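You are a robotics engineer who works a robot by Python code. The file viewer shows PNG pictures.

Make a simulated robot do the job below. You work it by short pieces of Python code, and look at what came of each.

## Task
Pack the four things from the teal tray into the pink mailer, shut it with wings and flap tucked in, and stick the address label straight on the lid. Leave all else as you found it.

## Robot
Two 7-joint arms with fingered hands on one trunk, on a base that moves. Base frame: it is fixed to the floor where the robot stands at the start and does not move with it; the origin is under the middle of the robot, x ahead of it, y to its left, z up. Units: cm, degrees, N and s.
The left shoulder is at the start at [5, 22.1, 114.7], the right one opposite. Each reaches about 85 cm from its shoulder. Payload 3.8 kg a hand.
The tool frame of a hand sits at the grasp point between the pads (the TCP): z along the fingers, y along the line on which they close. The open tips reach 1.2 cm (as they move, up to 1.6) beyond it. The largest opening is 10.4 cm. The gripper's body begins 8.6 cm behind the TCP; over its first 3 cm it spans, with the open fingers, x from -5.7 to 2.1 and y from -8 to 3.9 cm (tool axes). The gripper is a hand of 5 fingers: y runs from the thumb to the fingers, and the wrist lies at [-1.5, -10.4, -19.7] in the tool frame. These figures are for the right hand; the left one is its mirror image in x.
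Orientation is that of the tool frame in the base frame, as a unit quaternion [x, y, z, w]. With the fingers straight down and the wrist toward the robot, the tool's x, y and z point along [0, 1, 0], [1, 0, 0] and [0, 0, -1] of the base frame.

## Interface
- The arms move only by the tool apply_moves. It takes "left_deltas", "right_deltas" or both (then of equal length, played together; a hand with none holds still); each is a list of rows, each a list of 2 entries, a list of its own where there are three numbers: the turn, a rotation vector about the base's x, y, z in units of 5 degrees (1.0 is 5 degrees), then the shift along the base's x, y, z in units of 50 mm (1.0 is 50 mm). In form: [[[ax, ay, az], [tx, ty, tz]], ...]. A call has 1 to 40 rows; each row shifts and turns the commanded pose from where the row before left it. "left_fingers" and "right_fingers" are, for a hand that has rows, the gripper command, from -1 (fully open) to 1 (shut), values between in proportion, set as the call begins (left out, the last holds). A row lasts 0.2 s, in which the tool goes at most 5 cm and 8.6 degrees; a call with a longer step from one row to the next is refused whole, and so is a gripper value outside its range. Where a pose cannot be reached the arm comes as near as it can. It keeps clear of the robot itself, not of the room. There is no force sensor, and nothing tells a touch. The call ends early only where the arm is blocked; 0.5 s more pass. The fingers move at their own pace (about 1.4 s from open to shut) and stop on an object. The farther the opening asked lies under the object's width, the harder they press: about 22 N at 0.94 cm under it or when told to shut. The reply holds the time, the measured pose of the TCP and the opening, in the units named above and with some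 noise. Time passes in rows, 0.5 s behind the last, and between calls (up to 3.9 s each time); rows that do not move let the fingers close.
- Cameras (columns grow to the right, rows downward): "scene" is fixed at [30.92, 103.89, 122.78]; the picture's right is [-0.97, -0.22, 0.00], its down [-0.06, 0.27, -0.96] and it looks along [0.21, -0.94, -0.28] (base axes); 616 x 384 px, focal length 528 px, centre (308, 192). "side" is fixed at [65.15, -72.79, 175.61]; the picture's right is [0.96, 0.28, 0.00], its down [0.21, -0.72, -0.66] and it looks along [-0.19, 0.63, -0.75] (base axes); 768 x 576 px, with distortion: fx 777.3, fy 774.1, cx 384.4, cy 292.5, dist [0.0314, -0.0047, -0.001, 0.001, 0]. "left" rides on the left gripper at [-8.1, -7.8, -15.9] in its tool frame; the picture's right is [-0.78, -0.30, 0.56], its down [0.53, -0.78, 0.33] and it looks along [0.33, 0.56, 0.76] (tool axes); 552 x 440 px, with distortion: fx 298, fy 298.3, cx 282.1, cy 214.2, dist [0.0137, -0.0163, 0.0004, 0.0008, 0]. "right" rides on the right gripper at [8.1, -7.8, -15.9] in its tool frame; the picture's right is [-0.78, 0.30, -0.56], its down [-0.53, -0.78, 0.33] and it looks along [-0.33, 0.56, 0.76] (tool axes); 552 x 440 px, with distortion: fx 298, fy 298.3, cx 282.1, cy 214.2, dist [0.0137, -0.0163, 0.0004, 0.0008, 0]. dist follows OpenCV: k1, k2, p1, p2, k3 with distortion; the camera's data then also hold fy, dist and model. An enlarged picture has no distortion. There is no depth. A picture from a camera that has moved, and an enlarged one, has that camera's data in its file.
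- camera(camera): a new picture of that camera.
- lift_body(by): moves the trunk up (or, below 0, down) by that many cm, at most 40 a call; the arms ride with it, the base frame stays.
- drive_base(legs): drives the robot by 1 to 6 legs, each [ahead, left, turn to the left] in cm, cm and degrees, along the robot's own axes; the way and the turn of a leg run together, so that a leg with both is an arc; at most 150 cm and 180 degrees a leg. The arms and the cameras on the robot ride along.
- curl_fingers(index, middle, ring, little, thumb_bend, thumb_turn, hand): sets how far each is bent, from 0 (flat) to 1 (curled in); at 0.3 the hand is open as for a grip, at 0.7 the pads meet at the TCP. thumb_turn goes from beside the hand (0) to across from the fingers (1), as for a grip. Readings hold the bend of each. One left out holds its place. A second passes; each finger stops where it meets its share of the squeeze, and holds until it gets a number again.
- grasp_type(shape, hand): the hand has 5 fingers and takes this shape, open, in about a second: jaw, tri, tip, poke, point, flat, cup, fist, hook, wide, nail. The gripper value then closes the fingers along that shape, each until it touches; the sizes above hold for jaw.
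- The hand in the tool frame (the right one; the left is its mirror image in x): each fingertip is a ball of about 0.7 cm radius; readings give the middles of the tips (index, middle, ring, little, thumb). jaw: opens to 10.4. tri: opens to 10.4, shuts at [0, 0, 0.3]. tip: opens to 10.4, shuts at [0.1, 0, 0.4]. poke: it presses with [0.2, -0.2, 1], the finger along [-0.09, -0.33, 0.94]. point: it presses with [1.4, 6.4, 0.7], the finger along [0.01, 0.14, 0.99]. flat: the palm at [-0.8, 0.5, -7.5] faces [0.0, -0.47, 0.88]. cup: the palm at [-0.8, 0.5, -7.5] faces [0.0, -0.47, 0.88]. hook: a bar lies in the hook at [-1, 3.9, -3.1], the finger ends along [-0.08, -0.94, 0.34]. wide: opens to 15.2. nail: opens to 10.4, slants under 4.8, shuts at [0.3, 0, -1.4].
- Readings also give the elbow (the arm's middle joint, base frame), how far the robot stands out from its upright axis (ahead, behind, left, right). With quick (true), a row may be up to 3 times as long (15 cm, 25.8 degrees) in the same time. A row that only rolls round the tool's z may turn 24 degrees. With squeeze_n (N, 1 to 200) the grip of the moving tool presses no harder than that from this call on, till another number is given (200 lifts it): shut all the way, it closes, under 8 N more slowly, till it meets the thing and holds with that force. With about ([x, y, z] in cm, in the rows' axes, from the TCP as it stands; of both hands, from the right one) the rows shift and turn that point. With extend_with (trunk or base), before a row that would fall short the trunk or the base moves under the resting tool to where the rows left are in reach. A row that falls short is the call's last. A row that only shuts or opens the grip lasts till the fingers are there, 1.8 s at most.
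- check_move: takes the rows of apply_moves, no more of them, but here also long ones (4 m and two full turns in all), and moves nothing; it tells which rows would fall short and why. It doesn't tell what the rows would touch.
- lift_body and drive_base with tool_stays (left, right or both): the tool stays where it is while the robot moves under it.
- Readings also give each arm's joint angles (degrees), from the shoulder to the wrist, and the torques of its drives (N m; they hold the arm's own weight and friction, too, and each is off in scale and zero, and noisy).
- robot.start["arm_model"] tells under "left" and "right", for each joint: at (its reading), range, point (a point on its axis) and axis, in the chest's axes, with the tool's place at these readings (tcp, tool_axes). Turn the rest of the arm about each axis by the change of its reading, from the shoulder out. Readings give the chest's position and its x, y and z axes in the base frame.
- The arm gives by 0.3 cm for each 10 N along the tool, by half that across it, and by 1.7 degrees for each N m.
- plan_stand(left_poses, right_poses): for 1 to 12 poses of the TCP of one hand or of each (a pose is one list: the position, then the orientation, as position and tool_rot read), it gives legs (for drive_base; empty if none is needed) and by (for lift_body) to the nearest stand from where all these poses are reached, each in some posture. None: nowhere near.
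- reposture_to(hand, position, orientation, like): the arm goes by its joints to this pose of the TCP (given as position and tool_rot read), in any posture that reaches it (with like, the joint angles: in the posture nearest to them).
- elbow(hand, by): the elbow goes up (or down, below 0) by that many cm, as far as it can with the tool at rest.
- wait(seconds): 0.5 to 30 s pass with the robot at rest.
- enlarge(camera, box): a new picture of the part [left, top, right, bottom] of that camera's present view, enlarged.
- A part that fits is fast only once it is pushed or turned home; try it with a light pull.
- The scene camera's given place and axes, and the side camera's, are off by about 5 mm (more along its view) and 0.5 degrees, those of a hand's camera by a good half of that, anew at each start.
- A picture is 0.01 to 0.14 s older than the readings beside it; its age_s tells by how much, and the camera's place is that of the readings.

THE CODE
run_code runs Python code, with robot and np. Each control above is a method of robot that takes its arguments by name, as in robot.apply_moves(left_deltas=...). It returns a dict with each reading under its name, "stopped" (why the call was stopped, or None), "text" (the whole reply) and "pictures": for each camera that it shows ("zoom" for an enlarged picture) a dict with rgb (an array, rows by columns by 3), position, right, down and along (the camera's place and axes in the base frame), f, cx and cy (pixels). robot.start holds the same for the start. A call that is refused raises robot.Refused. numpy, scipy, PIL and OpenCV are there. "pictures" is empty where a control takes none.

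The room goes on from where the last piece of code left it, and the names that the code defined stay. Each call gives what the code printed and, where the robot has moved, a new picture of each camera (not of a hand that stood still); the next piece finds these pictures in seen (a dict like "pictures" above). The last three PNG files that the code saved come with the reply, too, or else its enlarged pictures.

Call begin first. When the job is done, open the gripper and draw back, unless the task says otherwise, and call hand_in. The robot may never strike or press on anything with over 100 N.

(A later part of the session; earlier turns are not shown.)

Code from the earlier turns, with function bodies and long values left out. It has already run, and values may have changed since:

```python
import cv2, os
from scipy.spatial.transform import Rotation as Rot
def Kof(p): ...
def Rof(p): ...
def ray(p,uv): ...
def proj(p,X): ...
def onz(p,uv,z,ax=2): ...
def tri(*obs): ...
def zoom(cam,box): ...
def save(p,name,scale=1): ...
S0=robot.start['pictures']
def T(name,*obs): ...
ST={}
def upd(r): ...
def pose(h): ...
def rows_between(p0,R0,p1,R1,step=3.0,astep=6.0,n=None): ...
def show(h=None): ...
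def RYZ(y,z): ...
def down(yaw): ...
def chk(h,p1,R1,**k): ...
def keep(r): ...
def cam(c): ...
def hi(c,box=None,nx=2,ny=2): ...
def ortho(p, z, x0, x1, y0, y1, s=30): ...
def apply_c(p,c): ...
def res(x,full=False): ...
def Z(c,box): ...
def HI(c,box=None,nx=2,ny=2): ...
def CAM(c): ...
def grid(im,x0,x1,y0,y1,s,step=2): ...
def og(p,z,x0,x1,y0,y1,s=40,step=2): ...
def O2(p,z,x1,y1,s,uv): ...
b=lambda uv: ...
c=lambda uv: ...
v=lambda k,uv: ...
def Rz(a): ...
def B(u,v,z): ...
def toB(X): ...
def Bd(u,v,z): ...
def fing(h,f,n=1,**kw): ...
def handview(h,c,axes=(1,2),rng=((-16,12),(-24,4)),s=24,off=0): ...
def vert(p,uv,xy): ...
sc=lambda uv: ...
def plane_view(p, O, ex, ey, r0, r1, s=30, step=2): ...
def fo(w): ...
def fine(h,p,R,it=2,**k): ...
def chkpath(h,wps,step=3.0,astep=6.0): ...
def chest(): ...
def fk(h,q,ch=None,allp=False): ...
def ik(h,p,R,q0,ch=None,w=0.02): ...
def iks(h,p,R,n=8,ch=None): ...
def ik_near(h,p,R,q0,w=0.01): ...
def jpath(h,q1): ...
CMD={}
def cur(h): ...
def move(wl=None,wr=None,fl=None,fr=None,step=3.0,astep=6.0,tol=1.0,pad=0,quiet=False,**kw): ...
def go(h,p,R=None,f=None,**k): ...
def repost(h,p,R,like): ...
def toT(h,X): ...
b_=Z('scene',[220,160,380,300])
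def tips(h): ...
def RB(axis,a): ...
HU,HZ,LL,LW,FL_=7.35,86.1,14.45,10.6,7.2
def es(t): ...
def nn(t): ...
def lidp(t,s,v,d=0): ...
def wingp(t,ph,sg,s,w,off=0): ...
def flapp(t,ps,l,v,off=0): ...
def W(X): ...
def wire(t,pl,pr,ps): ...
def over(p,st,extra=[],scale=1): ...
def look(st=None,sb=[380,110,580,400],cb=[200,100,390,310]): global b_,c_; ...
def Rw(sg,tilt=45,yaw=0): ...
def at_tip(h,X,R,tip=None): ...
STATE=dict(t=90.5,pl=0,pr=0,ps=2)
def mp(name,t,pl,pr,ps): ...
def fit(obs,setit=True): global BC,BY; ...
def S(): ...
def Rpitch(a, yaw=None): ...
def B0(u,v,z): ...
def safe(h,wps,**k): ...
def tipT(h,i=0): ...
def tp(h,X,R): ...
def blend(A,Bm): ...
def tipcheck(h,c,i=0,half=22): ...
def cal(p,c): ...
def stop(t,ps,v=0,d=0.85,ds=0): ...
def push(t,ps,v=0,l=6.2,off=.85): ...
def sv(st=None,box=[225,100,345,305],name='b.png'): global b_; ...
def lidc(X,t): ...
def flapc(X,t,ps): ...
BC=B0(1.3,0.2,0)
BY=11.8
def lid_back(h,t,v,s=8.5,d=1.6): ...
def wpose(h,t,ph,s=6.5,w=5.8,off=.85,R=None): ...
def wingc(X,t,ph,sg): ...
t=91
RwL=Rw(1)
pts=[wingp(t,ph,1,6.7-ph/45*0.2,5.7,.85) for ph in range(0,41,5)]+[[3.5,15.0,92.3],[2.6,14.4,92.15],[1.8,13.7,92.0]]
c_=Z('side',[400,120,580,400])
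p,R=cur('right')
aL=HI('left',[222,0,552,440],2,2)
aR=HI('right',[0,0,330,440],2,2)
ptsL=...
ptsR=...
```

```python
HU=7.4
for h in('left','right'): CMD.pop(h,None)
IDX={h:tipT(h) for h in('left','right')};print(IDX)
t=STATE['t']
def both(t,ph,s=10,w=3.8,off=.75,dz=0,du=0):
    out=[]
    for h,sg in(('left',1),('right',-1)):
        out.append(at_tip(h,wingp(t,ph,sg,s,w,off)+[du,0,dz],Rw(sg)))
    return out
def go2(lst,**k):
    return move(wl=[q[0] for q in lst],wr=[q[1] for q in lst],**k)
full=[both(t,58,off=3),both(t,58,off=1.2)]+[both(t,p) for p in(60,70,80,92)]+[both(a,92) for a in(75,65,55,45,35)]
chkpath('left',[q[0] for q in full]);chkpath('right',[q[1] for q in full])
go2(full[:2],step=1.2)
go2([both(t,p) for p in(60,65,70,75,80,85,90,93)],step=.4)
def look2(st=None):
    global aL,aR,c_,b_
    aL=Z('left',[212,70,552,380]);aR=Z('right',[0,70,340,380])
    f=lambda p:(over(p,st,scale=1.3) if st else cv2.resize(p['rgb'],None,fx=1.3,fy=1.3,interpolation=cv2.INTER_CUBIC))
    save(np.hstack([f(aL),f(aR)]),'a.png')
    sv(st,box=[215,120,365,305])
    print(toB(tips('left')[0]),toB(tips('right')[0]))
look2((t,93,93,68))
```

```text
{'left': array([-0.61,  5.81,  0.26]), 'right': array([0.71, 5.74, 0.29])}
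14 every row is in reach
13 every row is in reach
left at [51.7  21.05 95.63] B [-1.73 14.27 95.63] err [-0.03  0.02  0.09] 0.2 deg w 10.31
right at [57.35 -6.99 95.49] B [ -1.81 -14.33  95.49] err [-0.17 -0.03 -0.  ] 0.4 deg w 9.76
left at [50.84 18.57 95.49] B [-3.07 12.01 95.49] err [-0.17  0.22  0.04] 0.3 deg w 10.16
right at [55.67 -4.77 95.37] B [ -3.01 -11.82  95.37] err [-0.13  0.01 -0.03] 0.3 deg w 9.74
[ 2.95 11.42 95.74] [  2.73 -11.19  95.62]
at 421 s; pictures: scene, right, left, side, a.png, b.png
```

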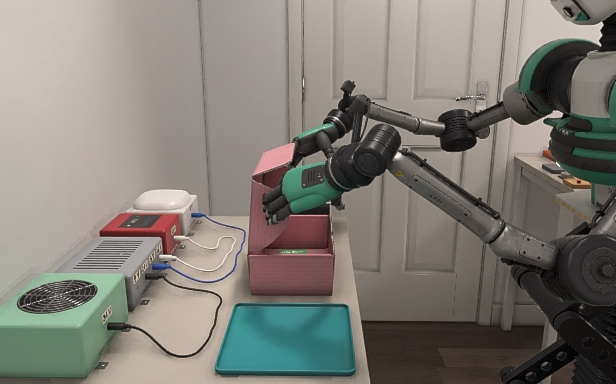

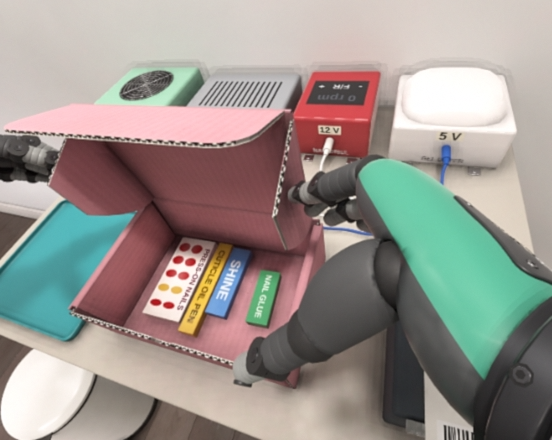

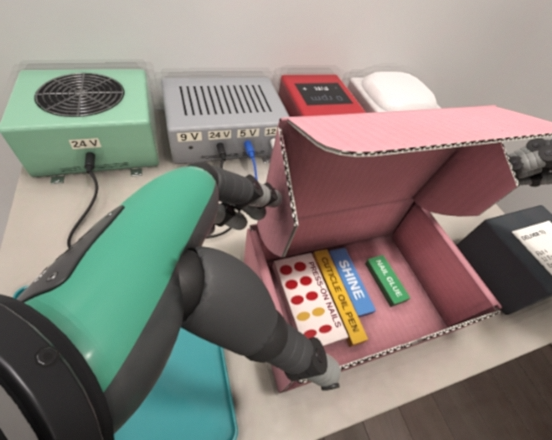

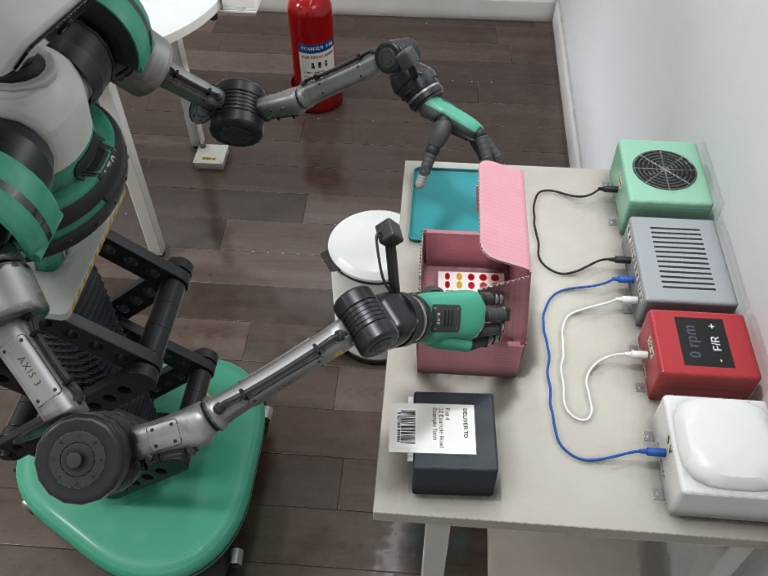

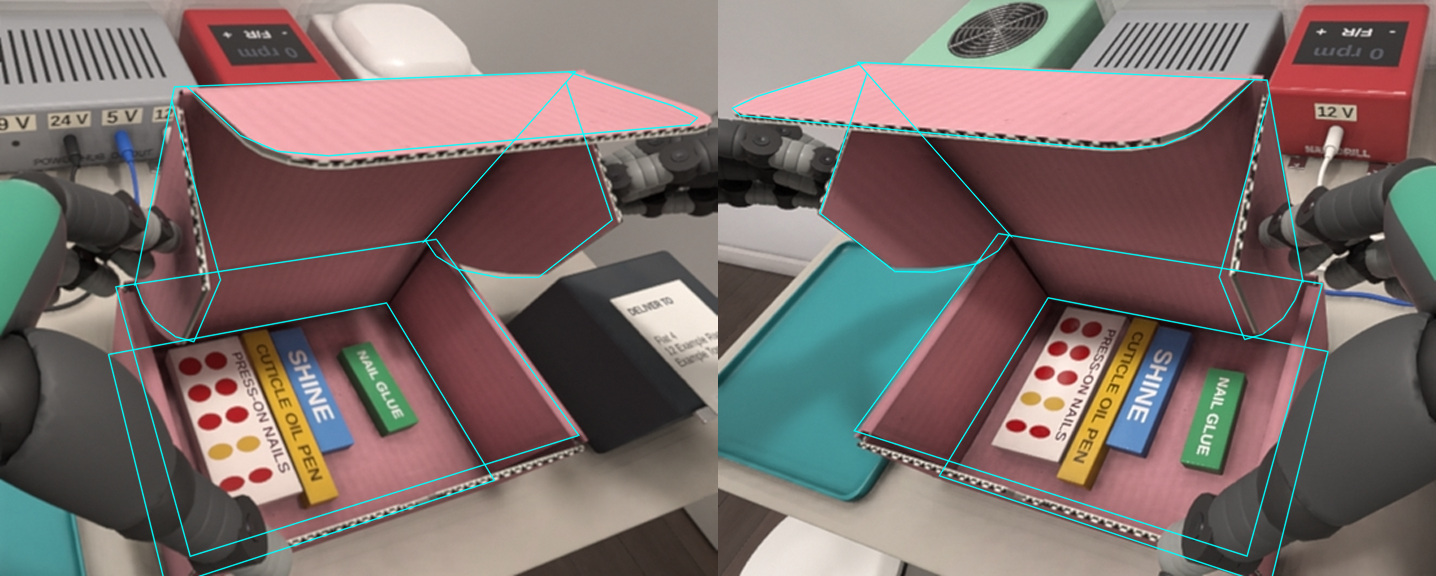

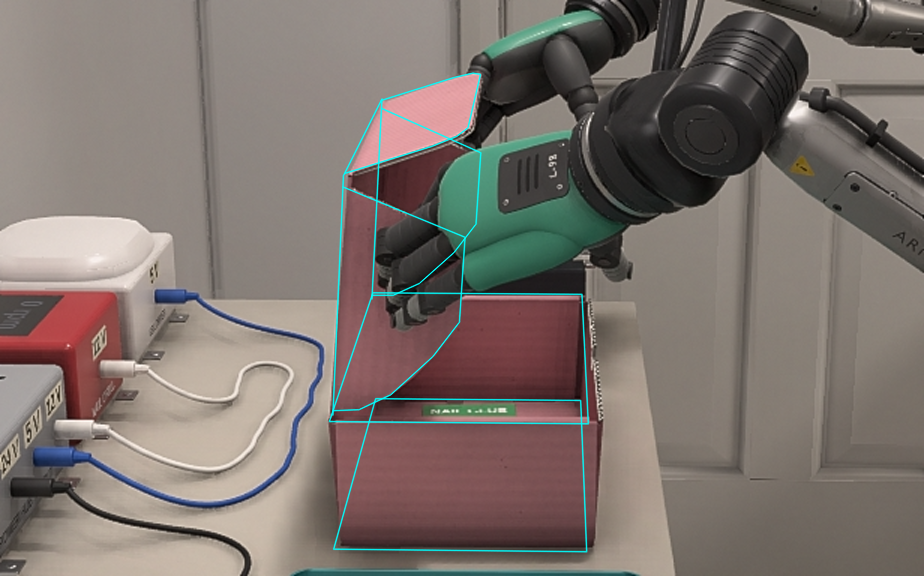

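```python
BC=BC+Bd(-0.4,0,0)
go2([both(86,96.5,du=0.3),both(86,96.5,du=0.3,dz=-.3)]+[both(a,96.5,du=0.3,dz=-.35) for a in(82,78,74,70)],step=.4)
look2((70,93,93,68))
```

```text
left at [48.42 17.91 93.65] B [-5.17 11.85 93.65] err [-0.08  0.31  0.17] 0.3 deg w 10.28
right at [53.05 -5.19 93.32] B [ -5.26 -11.71  93.32] err [-0.15 -0.12 -0.11] 0.3 deg w 9.84
[ 0.51 11.22 93.85] [  0.87 -11.15  93.56]
at 423 s; pictures: scene, right, left, side, a.png, b.png
```

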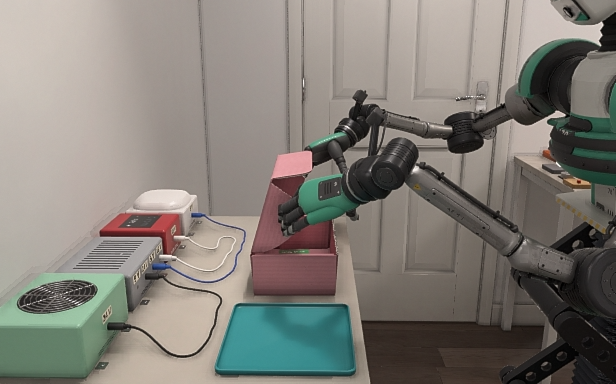

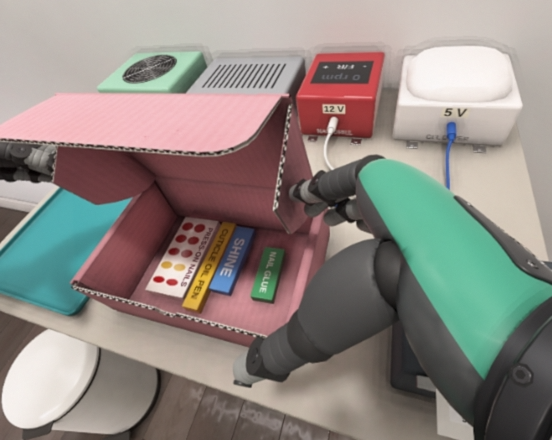

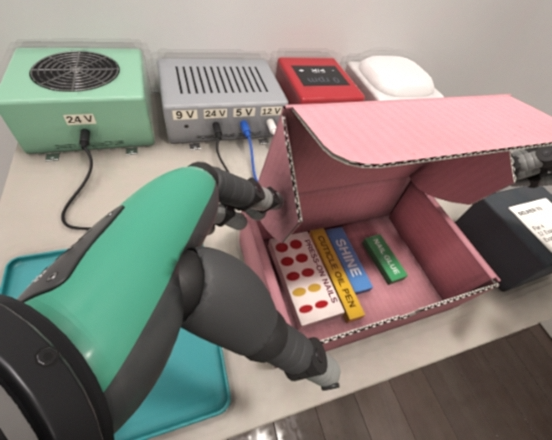

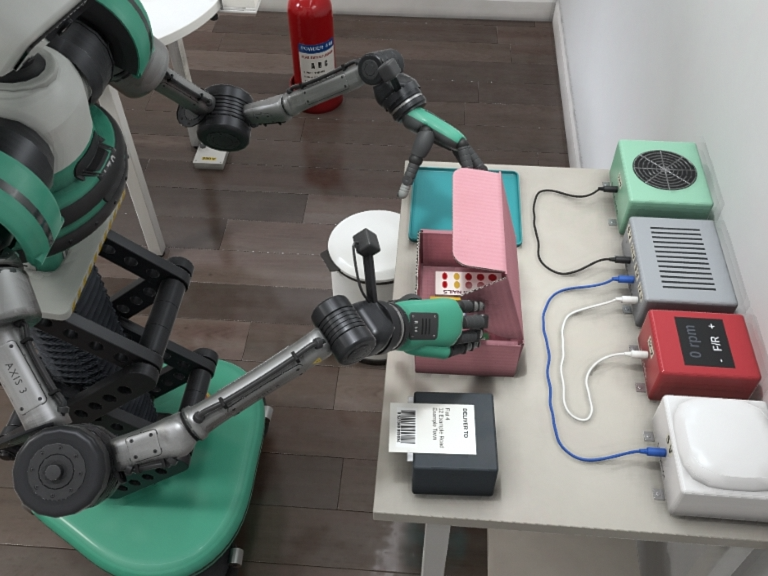

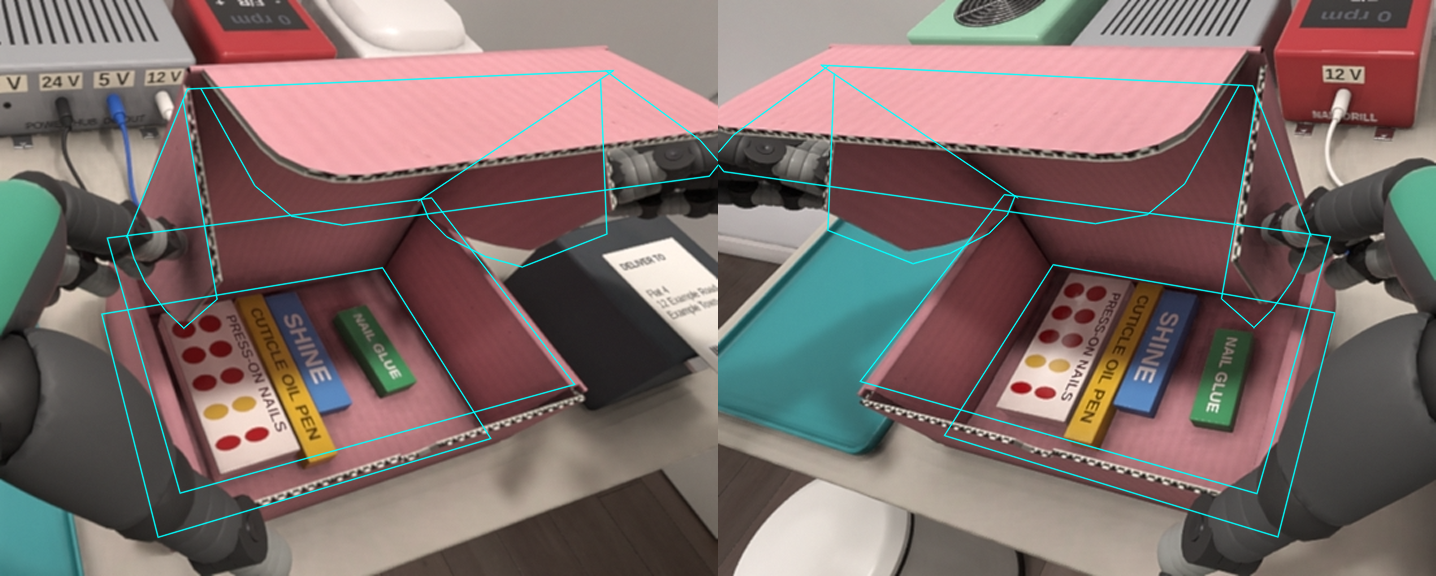

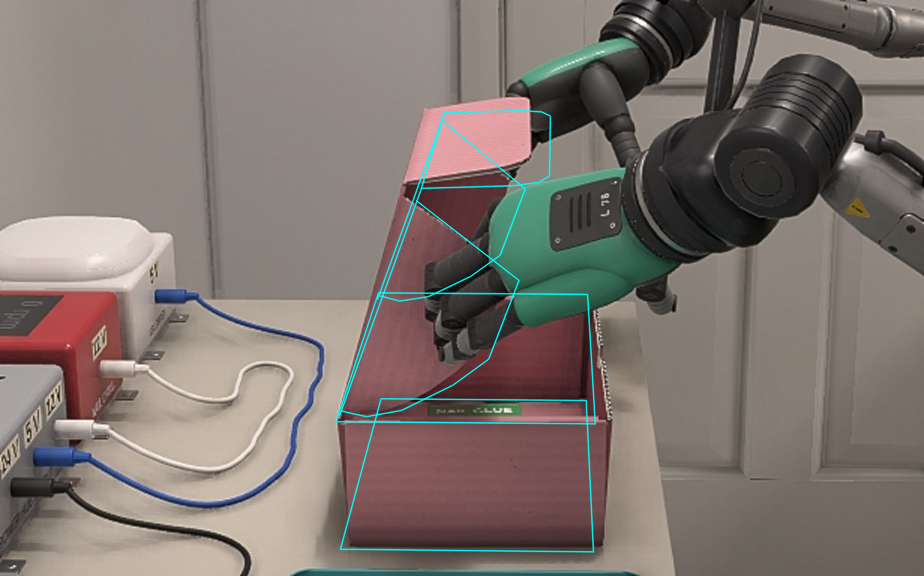

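```python
def mp(name,t,pl,pr,ps):
    d={'FLt':(-7.65,11.7,85.9),'FRt':(-7.65,-11.7,85.9),'BLt':(7.5,11.65,86),'BRt':(7.5,-11.65,86),'FLb':(-7.5,11.55,78.05),'FRb':(-7.5,-11.55,78.05),'BLb':(7.45,11.55,78.05),'BRb':(7.45,-11.55,78.05)}
    if name in d: return np.array(d[name])
    return {'WL':wingp(t,pl,1,11.1,6.85),'WR':wingp(t,pr,-1,11.1,6.85),'WL2':wingp(t,pl,1,6.2,6.85),'WR2':wingp(t,pr,-1,6.2,6.85),'LL':lidp(t,LL,10.4),'LR':lidp(t,LL,-10.4),
     'PL':flapp(t,ps,7.1,8.6),'PR':flapp(t,ps,7.1,-8.6)}[name]
def sL(d): return {k:(v[0]/1.3,v[1]/1.3) for k,v in d.items()}
def sR(d): return {k:((v[0]-718)/1.3,v[1]/1.3) for k,v in d.items()}
def sS(d): return {k:(v[0]/1.5,v[1]/1.5) for k,v in d.items()}
fit([(aL,sL(dict(FRt=(586,395),LL=(192,67),LR=(606,47),WL=(219,282),WR=(613,209),PL=(318,177)))),
     (aR,sR(dict(FLt=(861,397),LR=(1256,48),LL=(833,48),WR=(1235,259),WL=(828,207),PR=(1150,155)))),
     (b_,sS(dict(FLt=(610,420),FLb=(604,544),BLb=(349,543),BLt=(344,420),LL=(406,183))))])
print(wingc(tips('left')[0],STATE['t'],STATE['pl'],1),wingc(tips('right')[0],STATE['t'],STATE['pr'],-1))
```

```text
fit [55.57  6.94 12.65 75.9  91.01 93.   69.33] res [0.35 0.14 0.17 0.32 0.13 0.5  0.07 0.29 0.1  0.26 0.23 0.64 0.21 0.08 0.16 0.12 0.15]
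[9.15 4.18 1.01] [8.88 4.32 0.46]
at 423 s; pictures: none, as the robot has not moved
```

```python
def arc(t0,t1,n,s=9.0,w=4.25,lead=0.0):
    L=[]
    c={h:cur(h) for h in('left','right')}
    for i,a in enumerate(np.linspace(t0,t1,n+1)[1:]):
        d=lidp(a,s,0,w)-lidp(t0,s,0,w)+[0,0,-lead*(i+1)/n]
        L.append([(c[h][0]+Bd(*d),c[h][1]) for h in('left','right')])
    return L
go2(arc(76,56,7,lead=.3),step=.5)
look2((56,92,92,68))
```

```text
left at [46.11 17.03 90.74] B [-7.02 11.92 90.74] err [-0.19 -0.08  0.18] 0.1 deg w 10.28
right at [50.84 -5.64 90.49] B [ -7.37 -11.24  90.49] err [-0.16 -0.08 -0.02] 0.3 deg w 9.71
[-1.68 11.15 90.9 ] [ -1.84 -10.58  90.59]
at 429 s; pictures: scene, right, left, side, a.png, b.png
```

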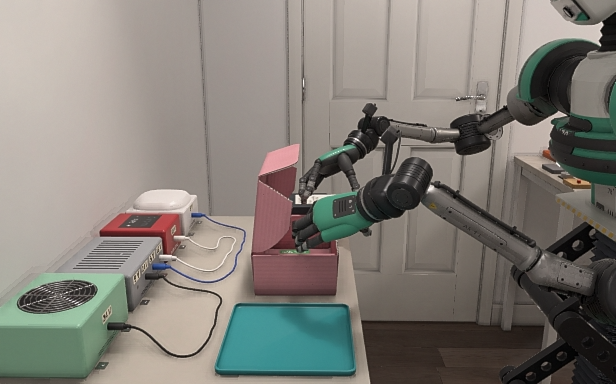

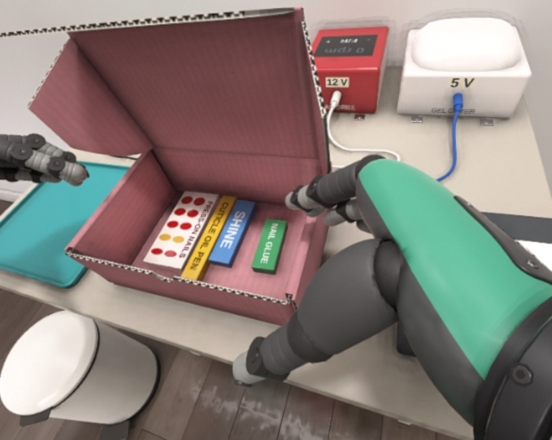

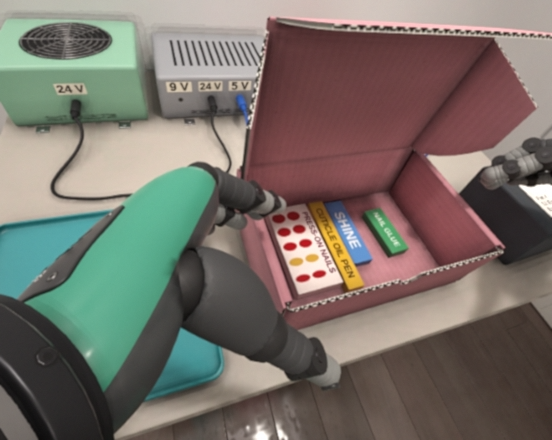

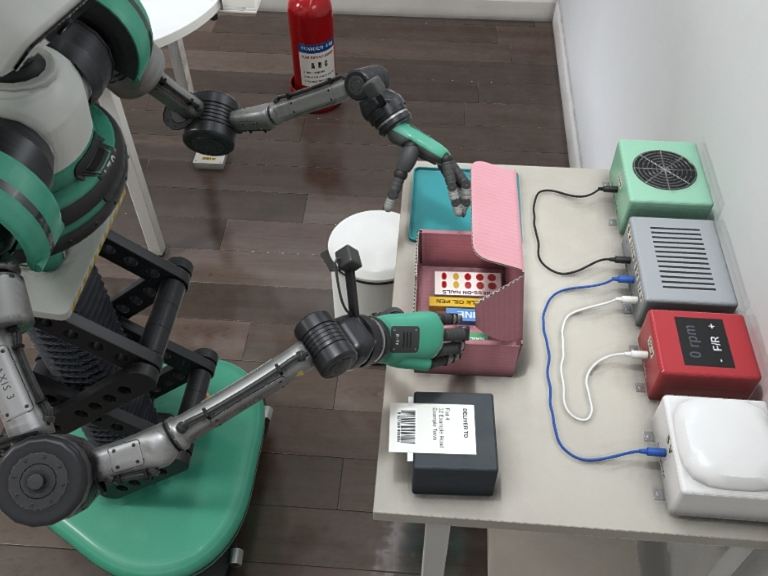

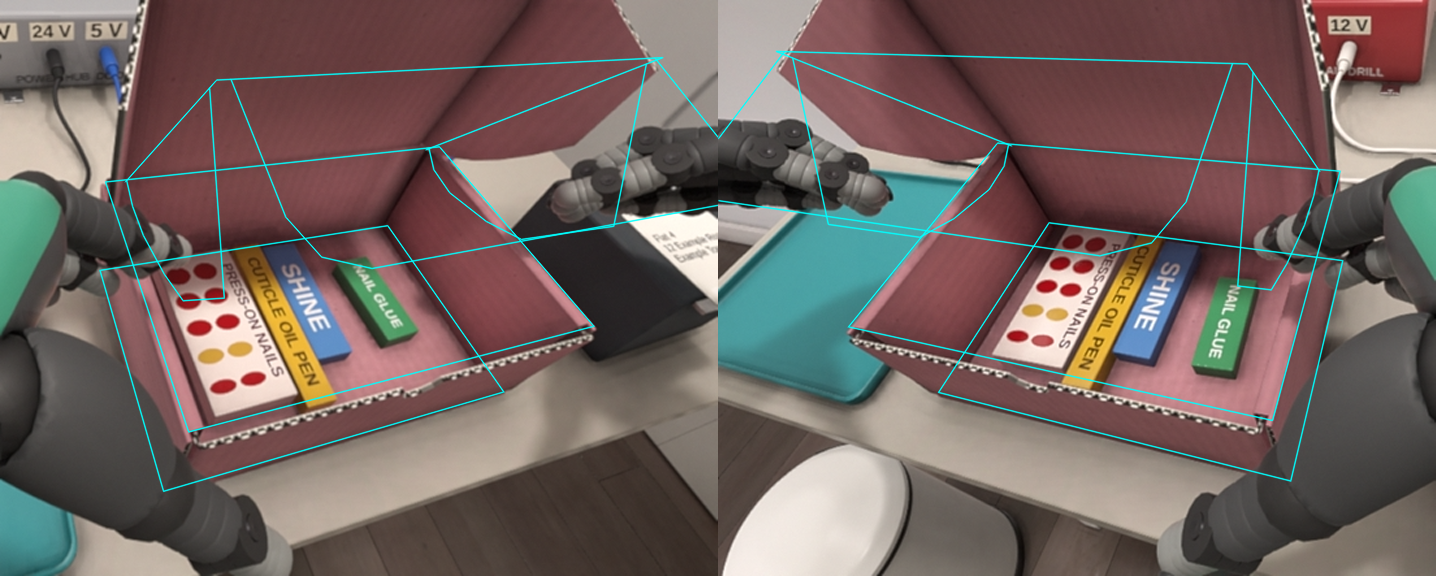

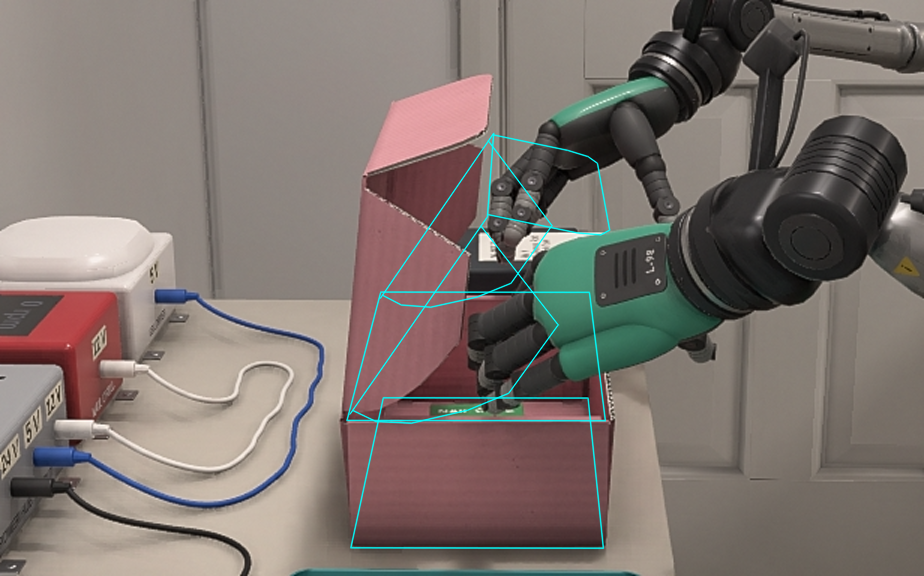

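```python
c={h:cur(h) for h in('left','right')}
go2([[(c['left'][0]+Bd(-1,5,1),c['left'][1]),(c['right'][0]+Bd(-1,-5,1),c['right'][1])],[at_tip('left',[-2,20,97],Rw(1)),at_tip('right',[-2,-20,97],Rw(-1))]],step=1.5)
aL=HI('left',[222,0,552,440],2,2);save(aL,'b.png')
aR=HI('right',[0,0,330,440],2,2);save(aR,'c.png')
uv=proj(cal(S0['scene'],'scene'),W([5,11,87]))
q1=Z('scene',[uv[0]-40,uv[1]-30,uv[0]+40,uv[1]+20])
uv=proj(cal(S0['side'],'side'),W([5,-11,87]))
q2=Z('side',[uv[0]-45,uv[1]-40,uv[0]+45,uv[1]+25])
save(np.hstack([q1['rgb'],cv2.resize(q2['rgb'],(512,384))]),'a.png')
```

```text
left at [43.41 25.36 96.79] B [-7.83 20.64 96.79] err [-0.02  0.02  0.04] 0.4 deg w 10.28
right at [ 52.5  -15.02  96.83] B [ -7.8  -20.75  96.83] err [-0.05 -0.06  0.13] 0.2 deg w 9.71
at 440 s; pictures: scene, right, left, side, b.png, c.png, a.png
```

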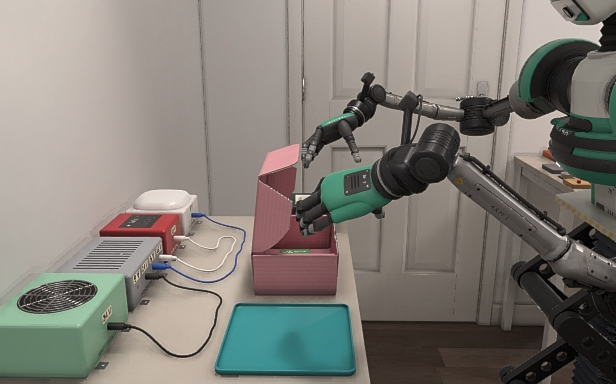

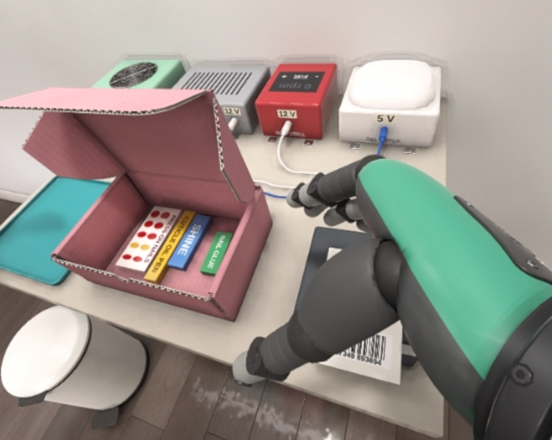

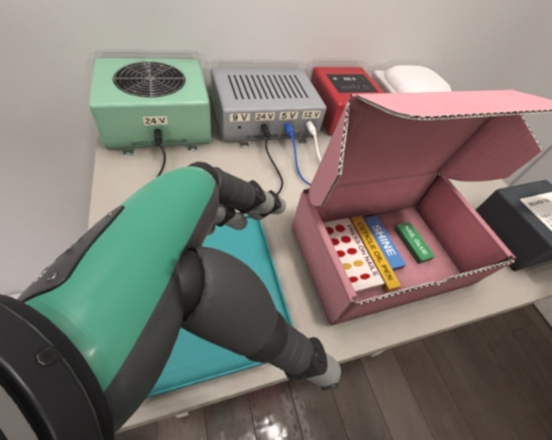

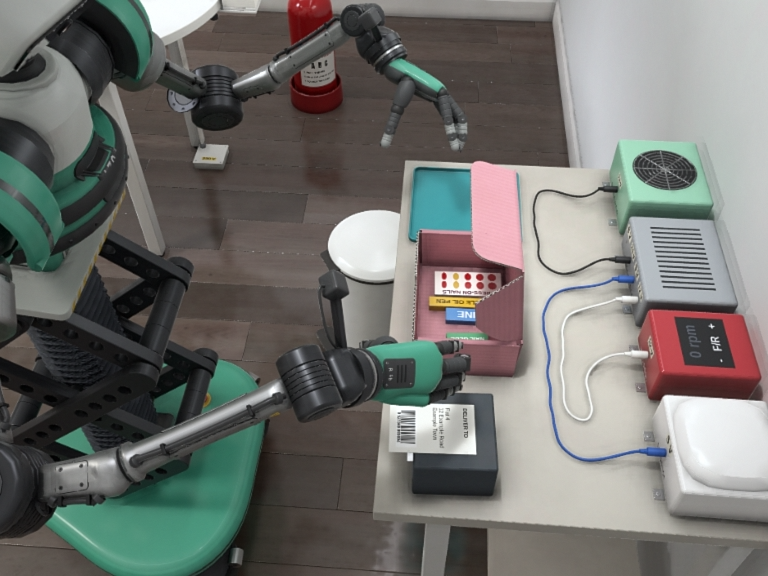

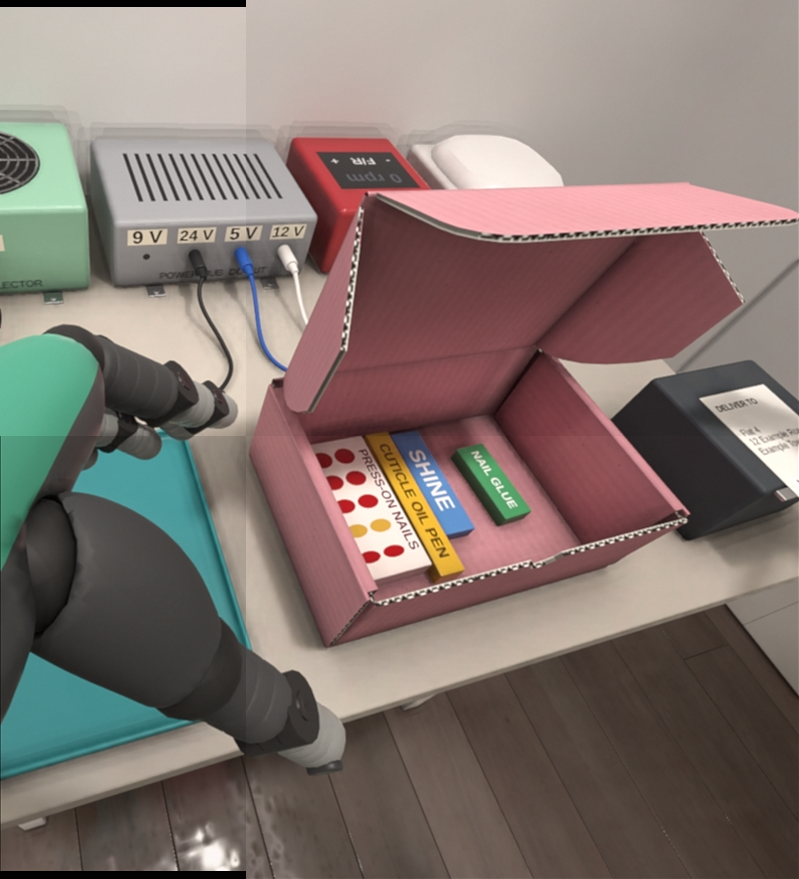

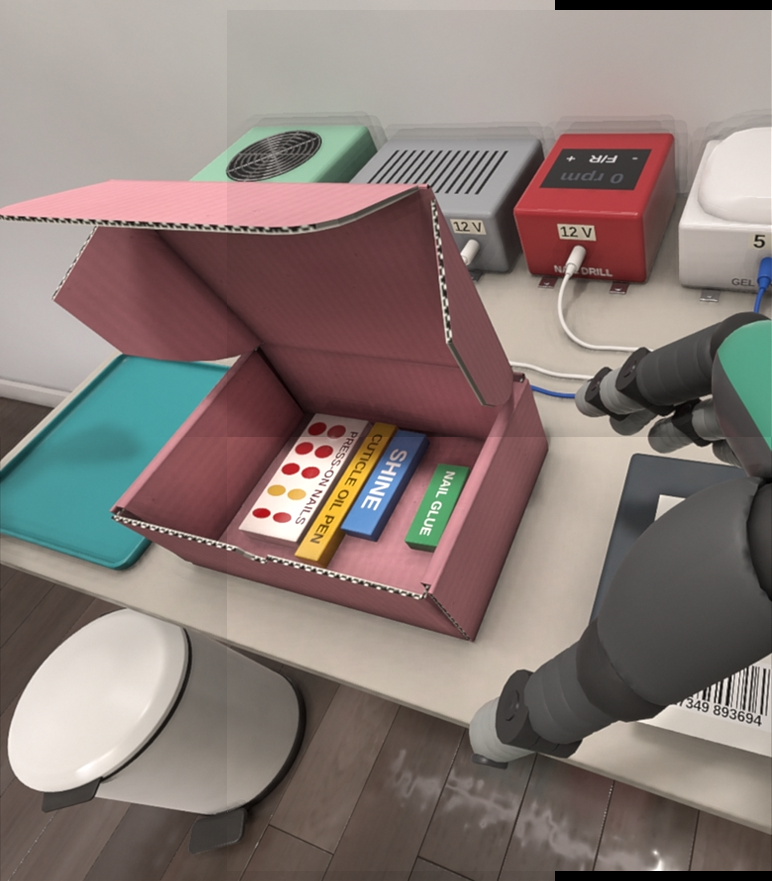

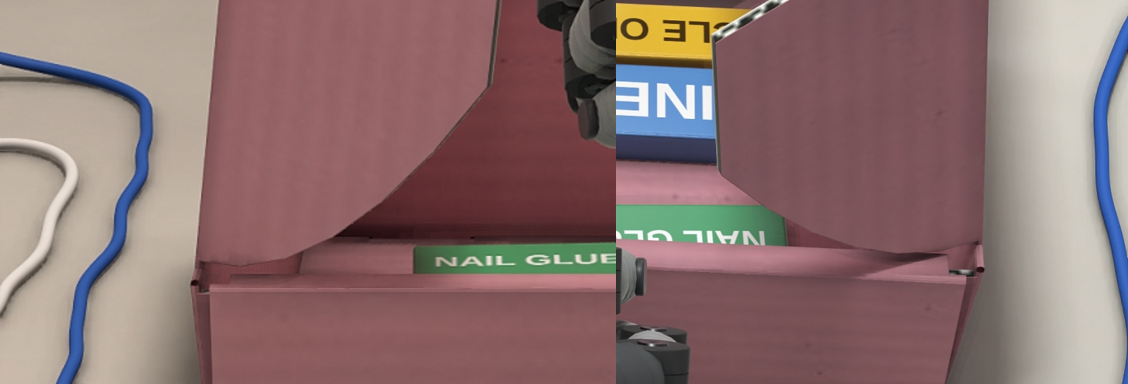

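```python
ptsL=dict(FLt=(369,603),FRt=(690,518),BLt=(274,379),BRt=(544,349),FLb=(328,647),FRb=(606,566),BLb=(250,452),WL=(343,348),WL2=(309,410),WR=(743,302),WR2=(696,346),LL=(367,194),LR=(688,183))
ptsR=dict(FLt=(111,515),FRt=(431,598),BLt=(251,350),BRt=(527,378),FRb=(475,641),BRb=(549,449),WL=(54,298),WL2=(121,352),WR=(449,338),WR2=(486,404),LL=(113,181),LR=(426,186))
fit([(aL,ptsL),(aR,ptsR)])
for kk in ptsL:
    if kk in ptsR: X,r_=tri((aL,ptsL[kk]),(aR,ptsR[kk]));print(kk,toB(X),r_,mp(kk,*S()))
fing('left',fo(5.2),n=4);fing('right',fo(5.2),n=4)
print(ST['left_fingertips'],ST['right_fingertips'])
def Rcorner(sg,t,tilt=45,yaw=22):
    # frame fixed to the lid: y = lid's outer normal turned inward by yaw, z = inward and toward the hinge
    a=np.radians(tilt);R0=Rz(-sg*yaw)*RYZ([1,0,0],[0,-sg*np.sin(a),-np.cos(a)])
    return Rz(BY)*Rot.from_euler('y',-(90-t),degrees=True)*R0
def corner(h,t,ph=93,s=10.0,w=5.0,off=.8,tilt=45,yaw=22,d=(0,0,0)):
    sg=1 if h=='left' else -1
    R=Rcorner(sg,t,tilt,yaw)
    return (W(wingp(t,ph,sg,s,w,off)+np.array(d))-R.apply(tipT(h,4)),R)
for h in('left','right'):
    for t in(84,60,40):
        p,R=corner(h,t);print(h,t,'wrist',toB(p+R.apply([1.5 if h=='left' else -1.5,-10.4,-19.7])),[lidc(p+R.apply(tipT(h,i)),t) for i in (0,1,2,4)])
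    chkpath(h,[corner(h,t) for t in(84,70,55,40)])
```

```text
fit [55.37  6.82 12.85 85.98 67.1  68.98 69.33] res [0.15 0.26 0.42 0.1  0.05 0.16 0.25 0.03 0.14 0.04 1.22 0.1  0.27 0.13 0.12 0.41 0.17 0.15 0.14 0.21 0.19 0.3  0.16 0.19 0.28]
FLt [-7.74 11.7  85.77] [0.02 0.02] [-7.65 11.7  85.9 ]
FRt [ -7.84 -11.68  86.03] [0.08 0.08] [ -7.65 -11.7   85.9 ]
BLt [ 7.42 11.48 86.08] [0.39 0.39] [ 7.5  11.65 86.  ]
BRt [  7.55 -11.51  86.04] [0.06 0.06] [  7.5  -11.65  86.  ]
FRb [ -7.46 -11.63  78.21] [0.07 0.07] [ -7.5  -11.55  78.05]
WL [ 0.4  13.17 96.47] [0.03 0.03] [ 0.33 13.27 96.63]
WL2 [ 0.86 13.28 91.6 ] [0.02 0.02] [ 0.67 13.27 91.74]
WR [  0.2  -12.85  96.8 ] [0.06 0.06] [  0.24 -13.06  96.62]
WR2 [  0.26 -13.49  92.76] [0.2 0.2] [  0.59 -13.06  91.74]
LL [  6.41  10.45 100.27] [0.07 0.07] [  6.39  10.4  100.41]
LR [  6.08 -10.31 100.61] [0.09 0.09] [  6.39 -10.4  100.41]
[[-0.59, 3.3, 0.41], [1.17, 3.28, 0.35], [2.8, 3.36, 0.15], [4.27, 3.62, -1.3], [0.05, -3.35, 0.29]] [[0.52, 3.38, 0.43], [-1.05, 3.26, 0.45], [-2.76, 3.41, 0.05], [-4.29, 3.63, -1.14], [0.02, -3.48, 0.29]]
left 84 wrist [ -0.88  27.83 108.37] [array([10.37,  8.15, -0.93]), array([ 9.17,  9.35, -1.39]), array([ 8.15, 10.52, -1.95]), array([10.  , 11.14,  5.04])]
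left 60 wrist [ -9.26  27.83 103.07] [array([10.37,  8.15, -0.93]), array([ 9.17,  9.35, -1.39]), array([ 8.15, 10.52, -1.95]), array([10.  , 11.14,  5.04])]
left 40 wrist [-14.09  27.83  96.34] [array([10.37,  8.15, -0.93]), array([ 9.17,  9.35, -1.39]), array([ 8.15, 10.52, -1.95]), array([10.  , 11.14,  5.04])]
15 every row is in reach
right 84 wrist [ -0.73 -27.83 108.33] [array([10.25, -8.15, -1.16]), array([ 9.13, -9.21, -1.46]), array([  8.2 , -10.54,  -2.15]), array([ 10.  , -11.14,   5.04])]
right 60 wrist [ -9.11 -27.83 103.09] [array([10.25, -8.15, -1.16]), array([ 9.13, -9.21, -1.46]), array([  8.2 , -10.54,  -2.15]), array([ 10.  , -11.14,   5.04])]
right 40 wrist [-13.96 -27.83  96.42] [array([10.25, -8.15, -1.16]), array([ 9.13, -9.21, -1.46]), array([  8.2 , -10.54,  -2.15]), array([ 10.  , -11.14,   5.04])]
15 every row is in reach
at 446 s; pictures: scene, right, left, side
```

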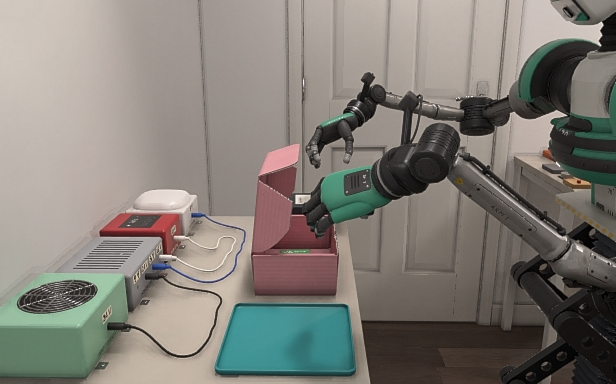

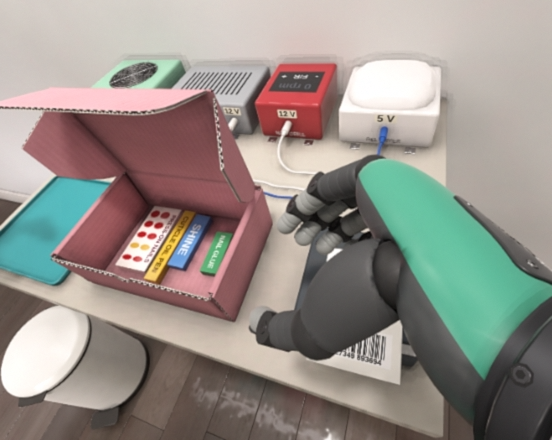

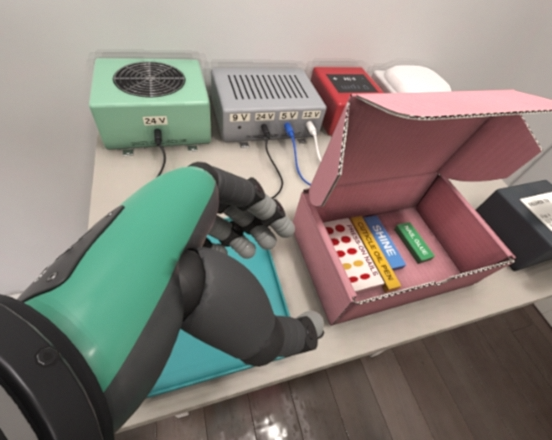

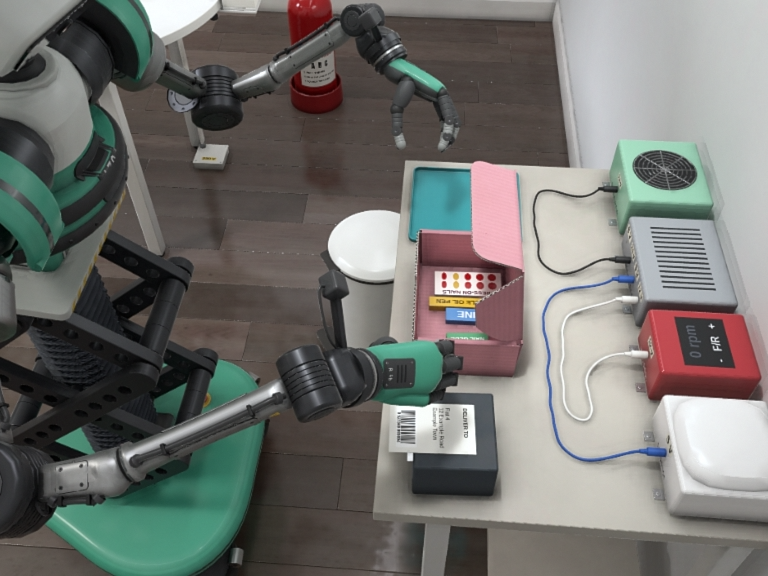

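```python
fing('left',fo(5.7),n=3);fing('right',fo(5.7),n=3)
TT={h:np.array(ST[h+'_fingertips']) for h in('left','right')}
def Rrev(sg,t,g=35,yaw=10,pitch=8):
    a=np.radians(g)
    R0=RYZ([0,sg*np.sin(a),-np.cos(a)],[0,-sg*np.cos(a),-np.sin(a)])
    return Rz(BY)*Rot.from_euler('y',-(90-t+pitch),degrees=True)*Rz(sg*yaw)*R0
def rev(h,t,v=11.0,s=10.6,d=4.0,ds=0,**k):
    sg=1 if h=='left' else -1
    R=Rrev(sg,t,**k)
    return (W(lidp(t,s+ds,sg*v,d))-R.apply(TT[h][1]),R)
for h in('left','right'):
    t=86;p,R=rev(h,t)
    print(h,[lidc(p+R.apply(TT[h][i]),t) for i in range(5)],'thumb on flap',flapc(p+R.apply(TT[h][4]),t,69))
    for t in(86,60,38):
        p,R=rev(h,t);print(t,'wrist',toB(p+R.apply([1.5 if h=='left' else -1.5,-10.4,-19.7])));iks(h,p,R,n=3)
    chkpath(h,[rev(h,86,v=19,ds=3),rev(h,86,v=11,ds=1.5)]+[rev(h,t) for t in(86,70,55,38)])
```

```text
left [array([10.74, 11.3 ,  2.27]), array([10.6, 11. ,  4. ]), array([10.51, 11.03,  5.7 ]), array([10.87, 11.88,  7.38]), array([16.69,  7.27,  2.96])] thumb on flap [3.57 7.27 1.03]
86 wrist [ -3.86  19.28 118.34]
[  71.   16.  -29.   69.   49. -100.  126.] margin 15 elbow [ 18.17  28.56 103.54]
[101.  33. -87.  69. -84.  73. -46.] margin 42 elbow [ 16.25  35.24 115.45]
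[ 95.  32. -77.  69.  89. -77. 134.] margin 38 elbow [ 16.43  35.04 113.43]
60 wrist [-16.9   19.28 110.13]
[ 41.  23. -22. 107.  33. -82. 127.] margin 33 elbow [ 8.06 30.33 92.59]
[  75.   51.  -68.  107. -126.   58.  -27.] margin 37 elbow [  8.12  41.16 106.91]
38 wrist [-24.17  19.28  99.27]
[ 14.  14. -13. 118.  14. -54. 112.] margin 26 elbow [-2.4  24.09 86.03]
[ 19.  28. -23. 118.  14. -51. 129.] margin 26 elbow [-1.86 30.91 88.85]
28 every row is in reach
right [array([ 10.8 , -11.31,   2.45]), array([ 10.6, -11. ,   4. ]), array([ 10.54, -11.01,   5.81]), array([ 10.87, -11.87,   7.38]), array([16.76, -7.11,  3.15])] thumb on flap [ 3.77 -7.11  1.03]
86 wrist [ -3.95 -19.24 118.38]
[  71.   13.  -25.   66.   46. -101.  121.] margin 14 elbow [ 29.74 -26.39 103.53]
[101.  32. -87.  66. -83.  73. -50.] margin 42 elbow [ 30.73 -33.98 115.46]
[ 96.  31. -77.  66.  90. -77. 130.] margin 38 elbow [ 30.82 -33.72 113.51]
60 wrist [-17.   -19.24 110.12]
[ 42.  24. -22. 106.  36. -81. 124.] margin 34 elbow [ 21.49 -33.89  93.14]
[  78.   52.  -72.  106. -122.   55.  -31.] margin 38 elbow [ 25.49 -43.48 107.88]
[ 48.  35. -33. 106.  44. -74. 132.] margin 38 elbow [ 22.91 -37.96  96.59]
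38 wrist [-24.26 -19.24  99.23]
[ 15.  16. -12. 116.  20. -53. 108.] margin 28 elbow [  9.69 -32.47  86.36]
[  18.   26.  -19.  116. -160.   50.  -60.] margin 4 elbow [ 11.72 -36.74  88.28]
[ 21.  34. -25. 116.  19. -48. 129.] margin 28 elbow [ 13.43 -39.66  90.36]
28 every row is in reach
at 448 s; pictures: scene, right, left, side
```

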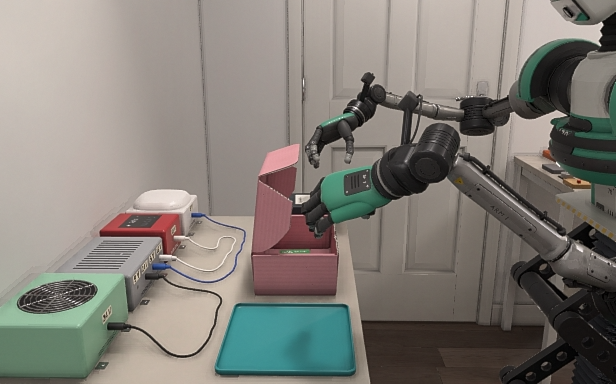

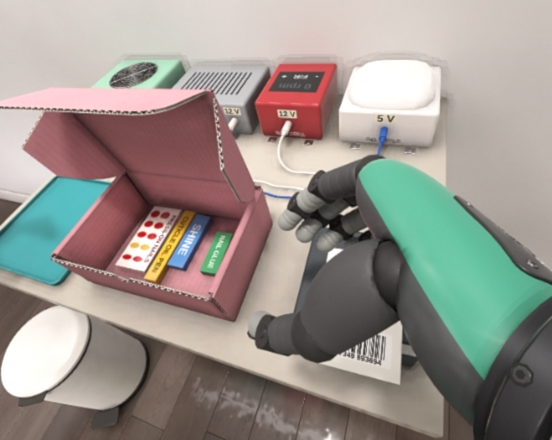

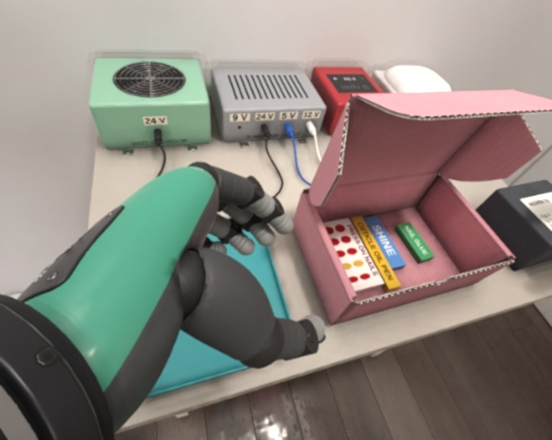

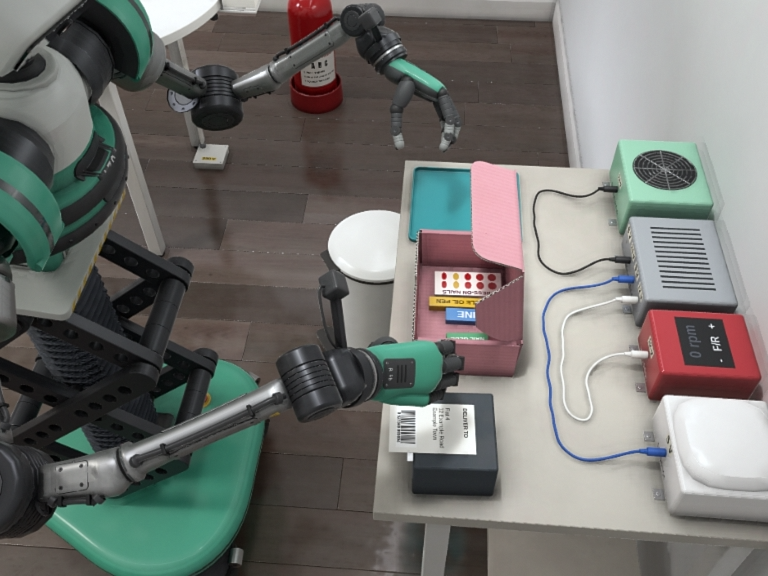

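```python
def R2(t,**k): return [rev('left',t,**k),rev('right',t,**k)]
pre=R2(86,v=22,ds=3,d=10)
chkpath('left',[pre[0]]);chkpath('right',[pre[1]])
go2([pre],step=2,astep=6)
go2([R2(86,v=17,ds=1.5),R2(86,v=14.3,ds=1.0)],step=1.2)
show()
def look3(st=None):
    global aL,aR,c_,b_
    aL=Z('left',[212,60,552,440]);aR=Z('right',[0,60,340,440])
    f=lambda p:(over(p,st,scale=1.3) if st else cv2.resize(p['rgb'],None,fx=1.3,fy=1.3,interpolation=cv2.INTER_CUBIC))
    save(np.hstack([f(aL),f(aR)]),'a.png')
    sv(st,box=[215,120,365,305])
    c_=Z('side',[380,120,580,400]);save(over(c_,st) if st else c_,'c.png')
look3(S())
```

```text
15 every row is in reach
15 every row is in reach
left at [ 47.87  26.3  102.14] B [ -2.98  20.66 102.14] err [-0.24  0.09 -0.06] 0.4 deg w 5.64
right at [ 56.98 -13.97 102.02] B [ -3.05 -20.62 102.02] err [-0.16 -0.18 -0.22] 0.2 deg w 5.6
left at [ 55.59  20.16 100.81] B [  3.18  12.96 100.81] err [-0.21  0.1   0.18] 0.2 deg w 5.64
right at [ 61.25  -4.87 100.57] B [  3.14 -12.7  100.57] err [-0.15  0.05 -0.09] 0.2 deg w 5.6
left [ 55.59  20.16 100.81] y [-0.05  0.57 -0.82] z [ 0.43 -0.73 -0.53] w 5.64 q [73.0, 21.9, -31.5, 69.8, 55.1, -99.4, 125.3] elb [17.15, 31.34, 104.72]
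right [ 61.25  -4.87 100.57] y [ 0.2  -0.53 -0.82] z [ 0.07  0.84 -0.53] w 5.6 q [80.4, 27.7, -46.4, 66.1, 69.0, -92.2, 124.6] elb [30.14, -32.67, 107.93]
at 454 s; pictures: scene, right, left, side, a.png, b.png, c.png
```

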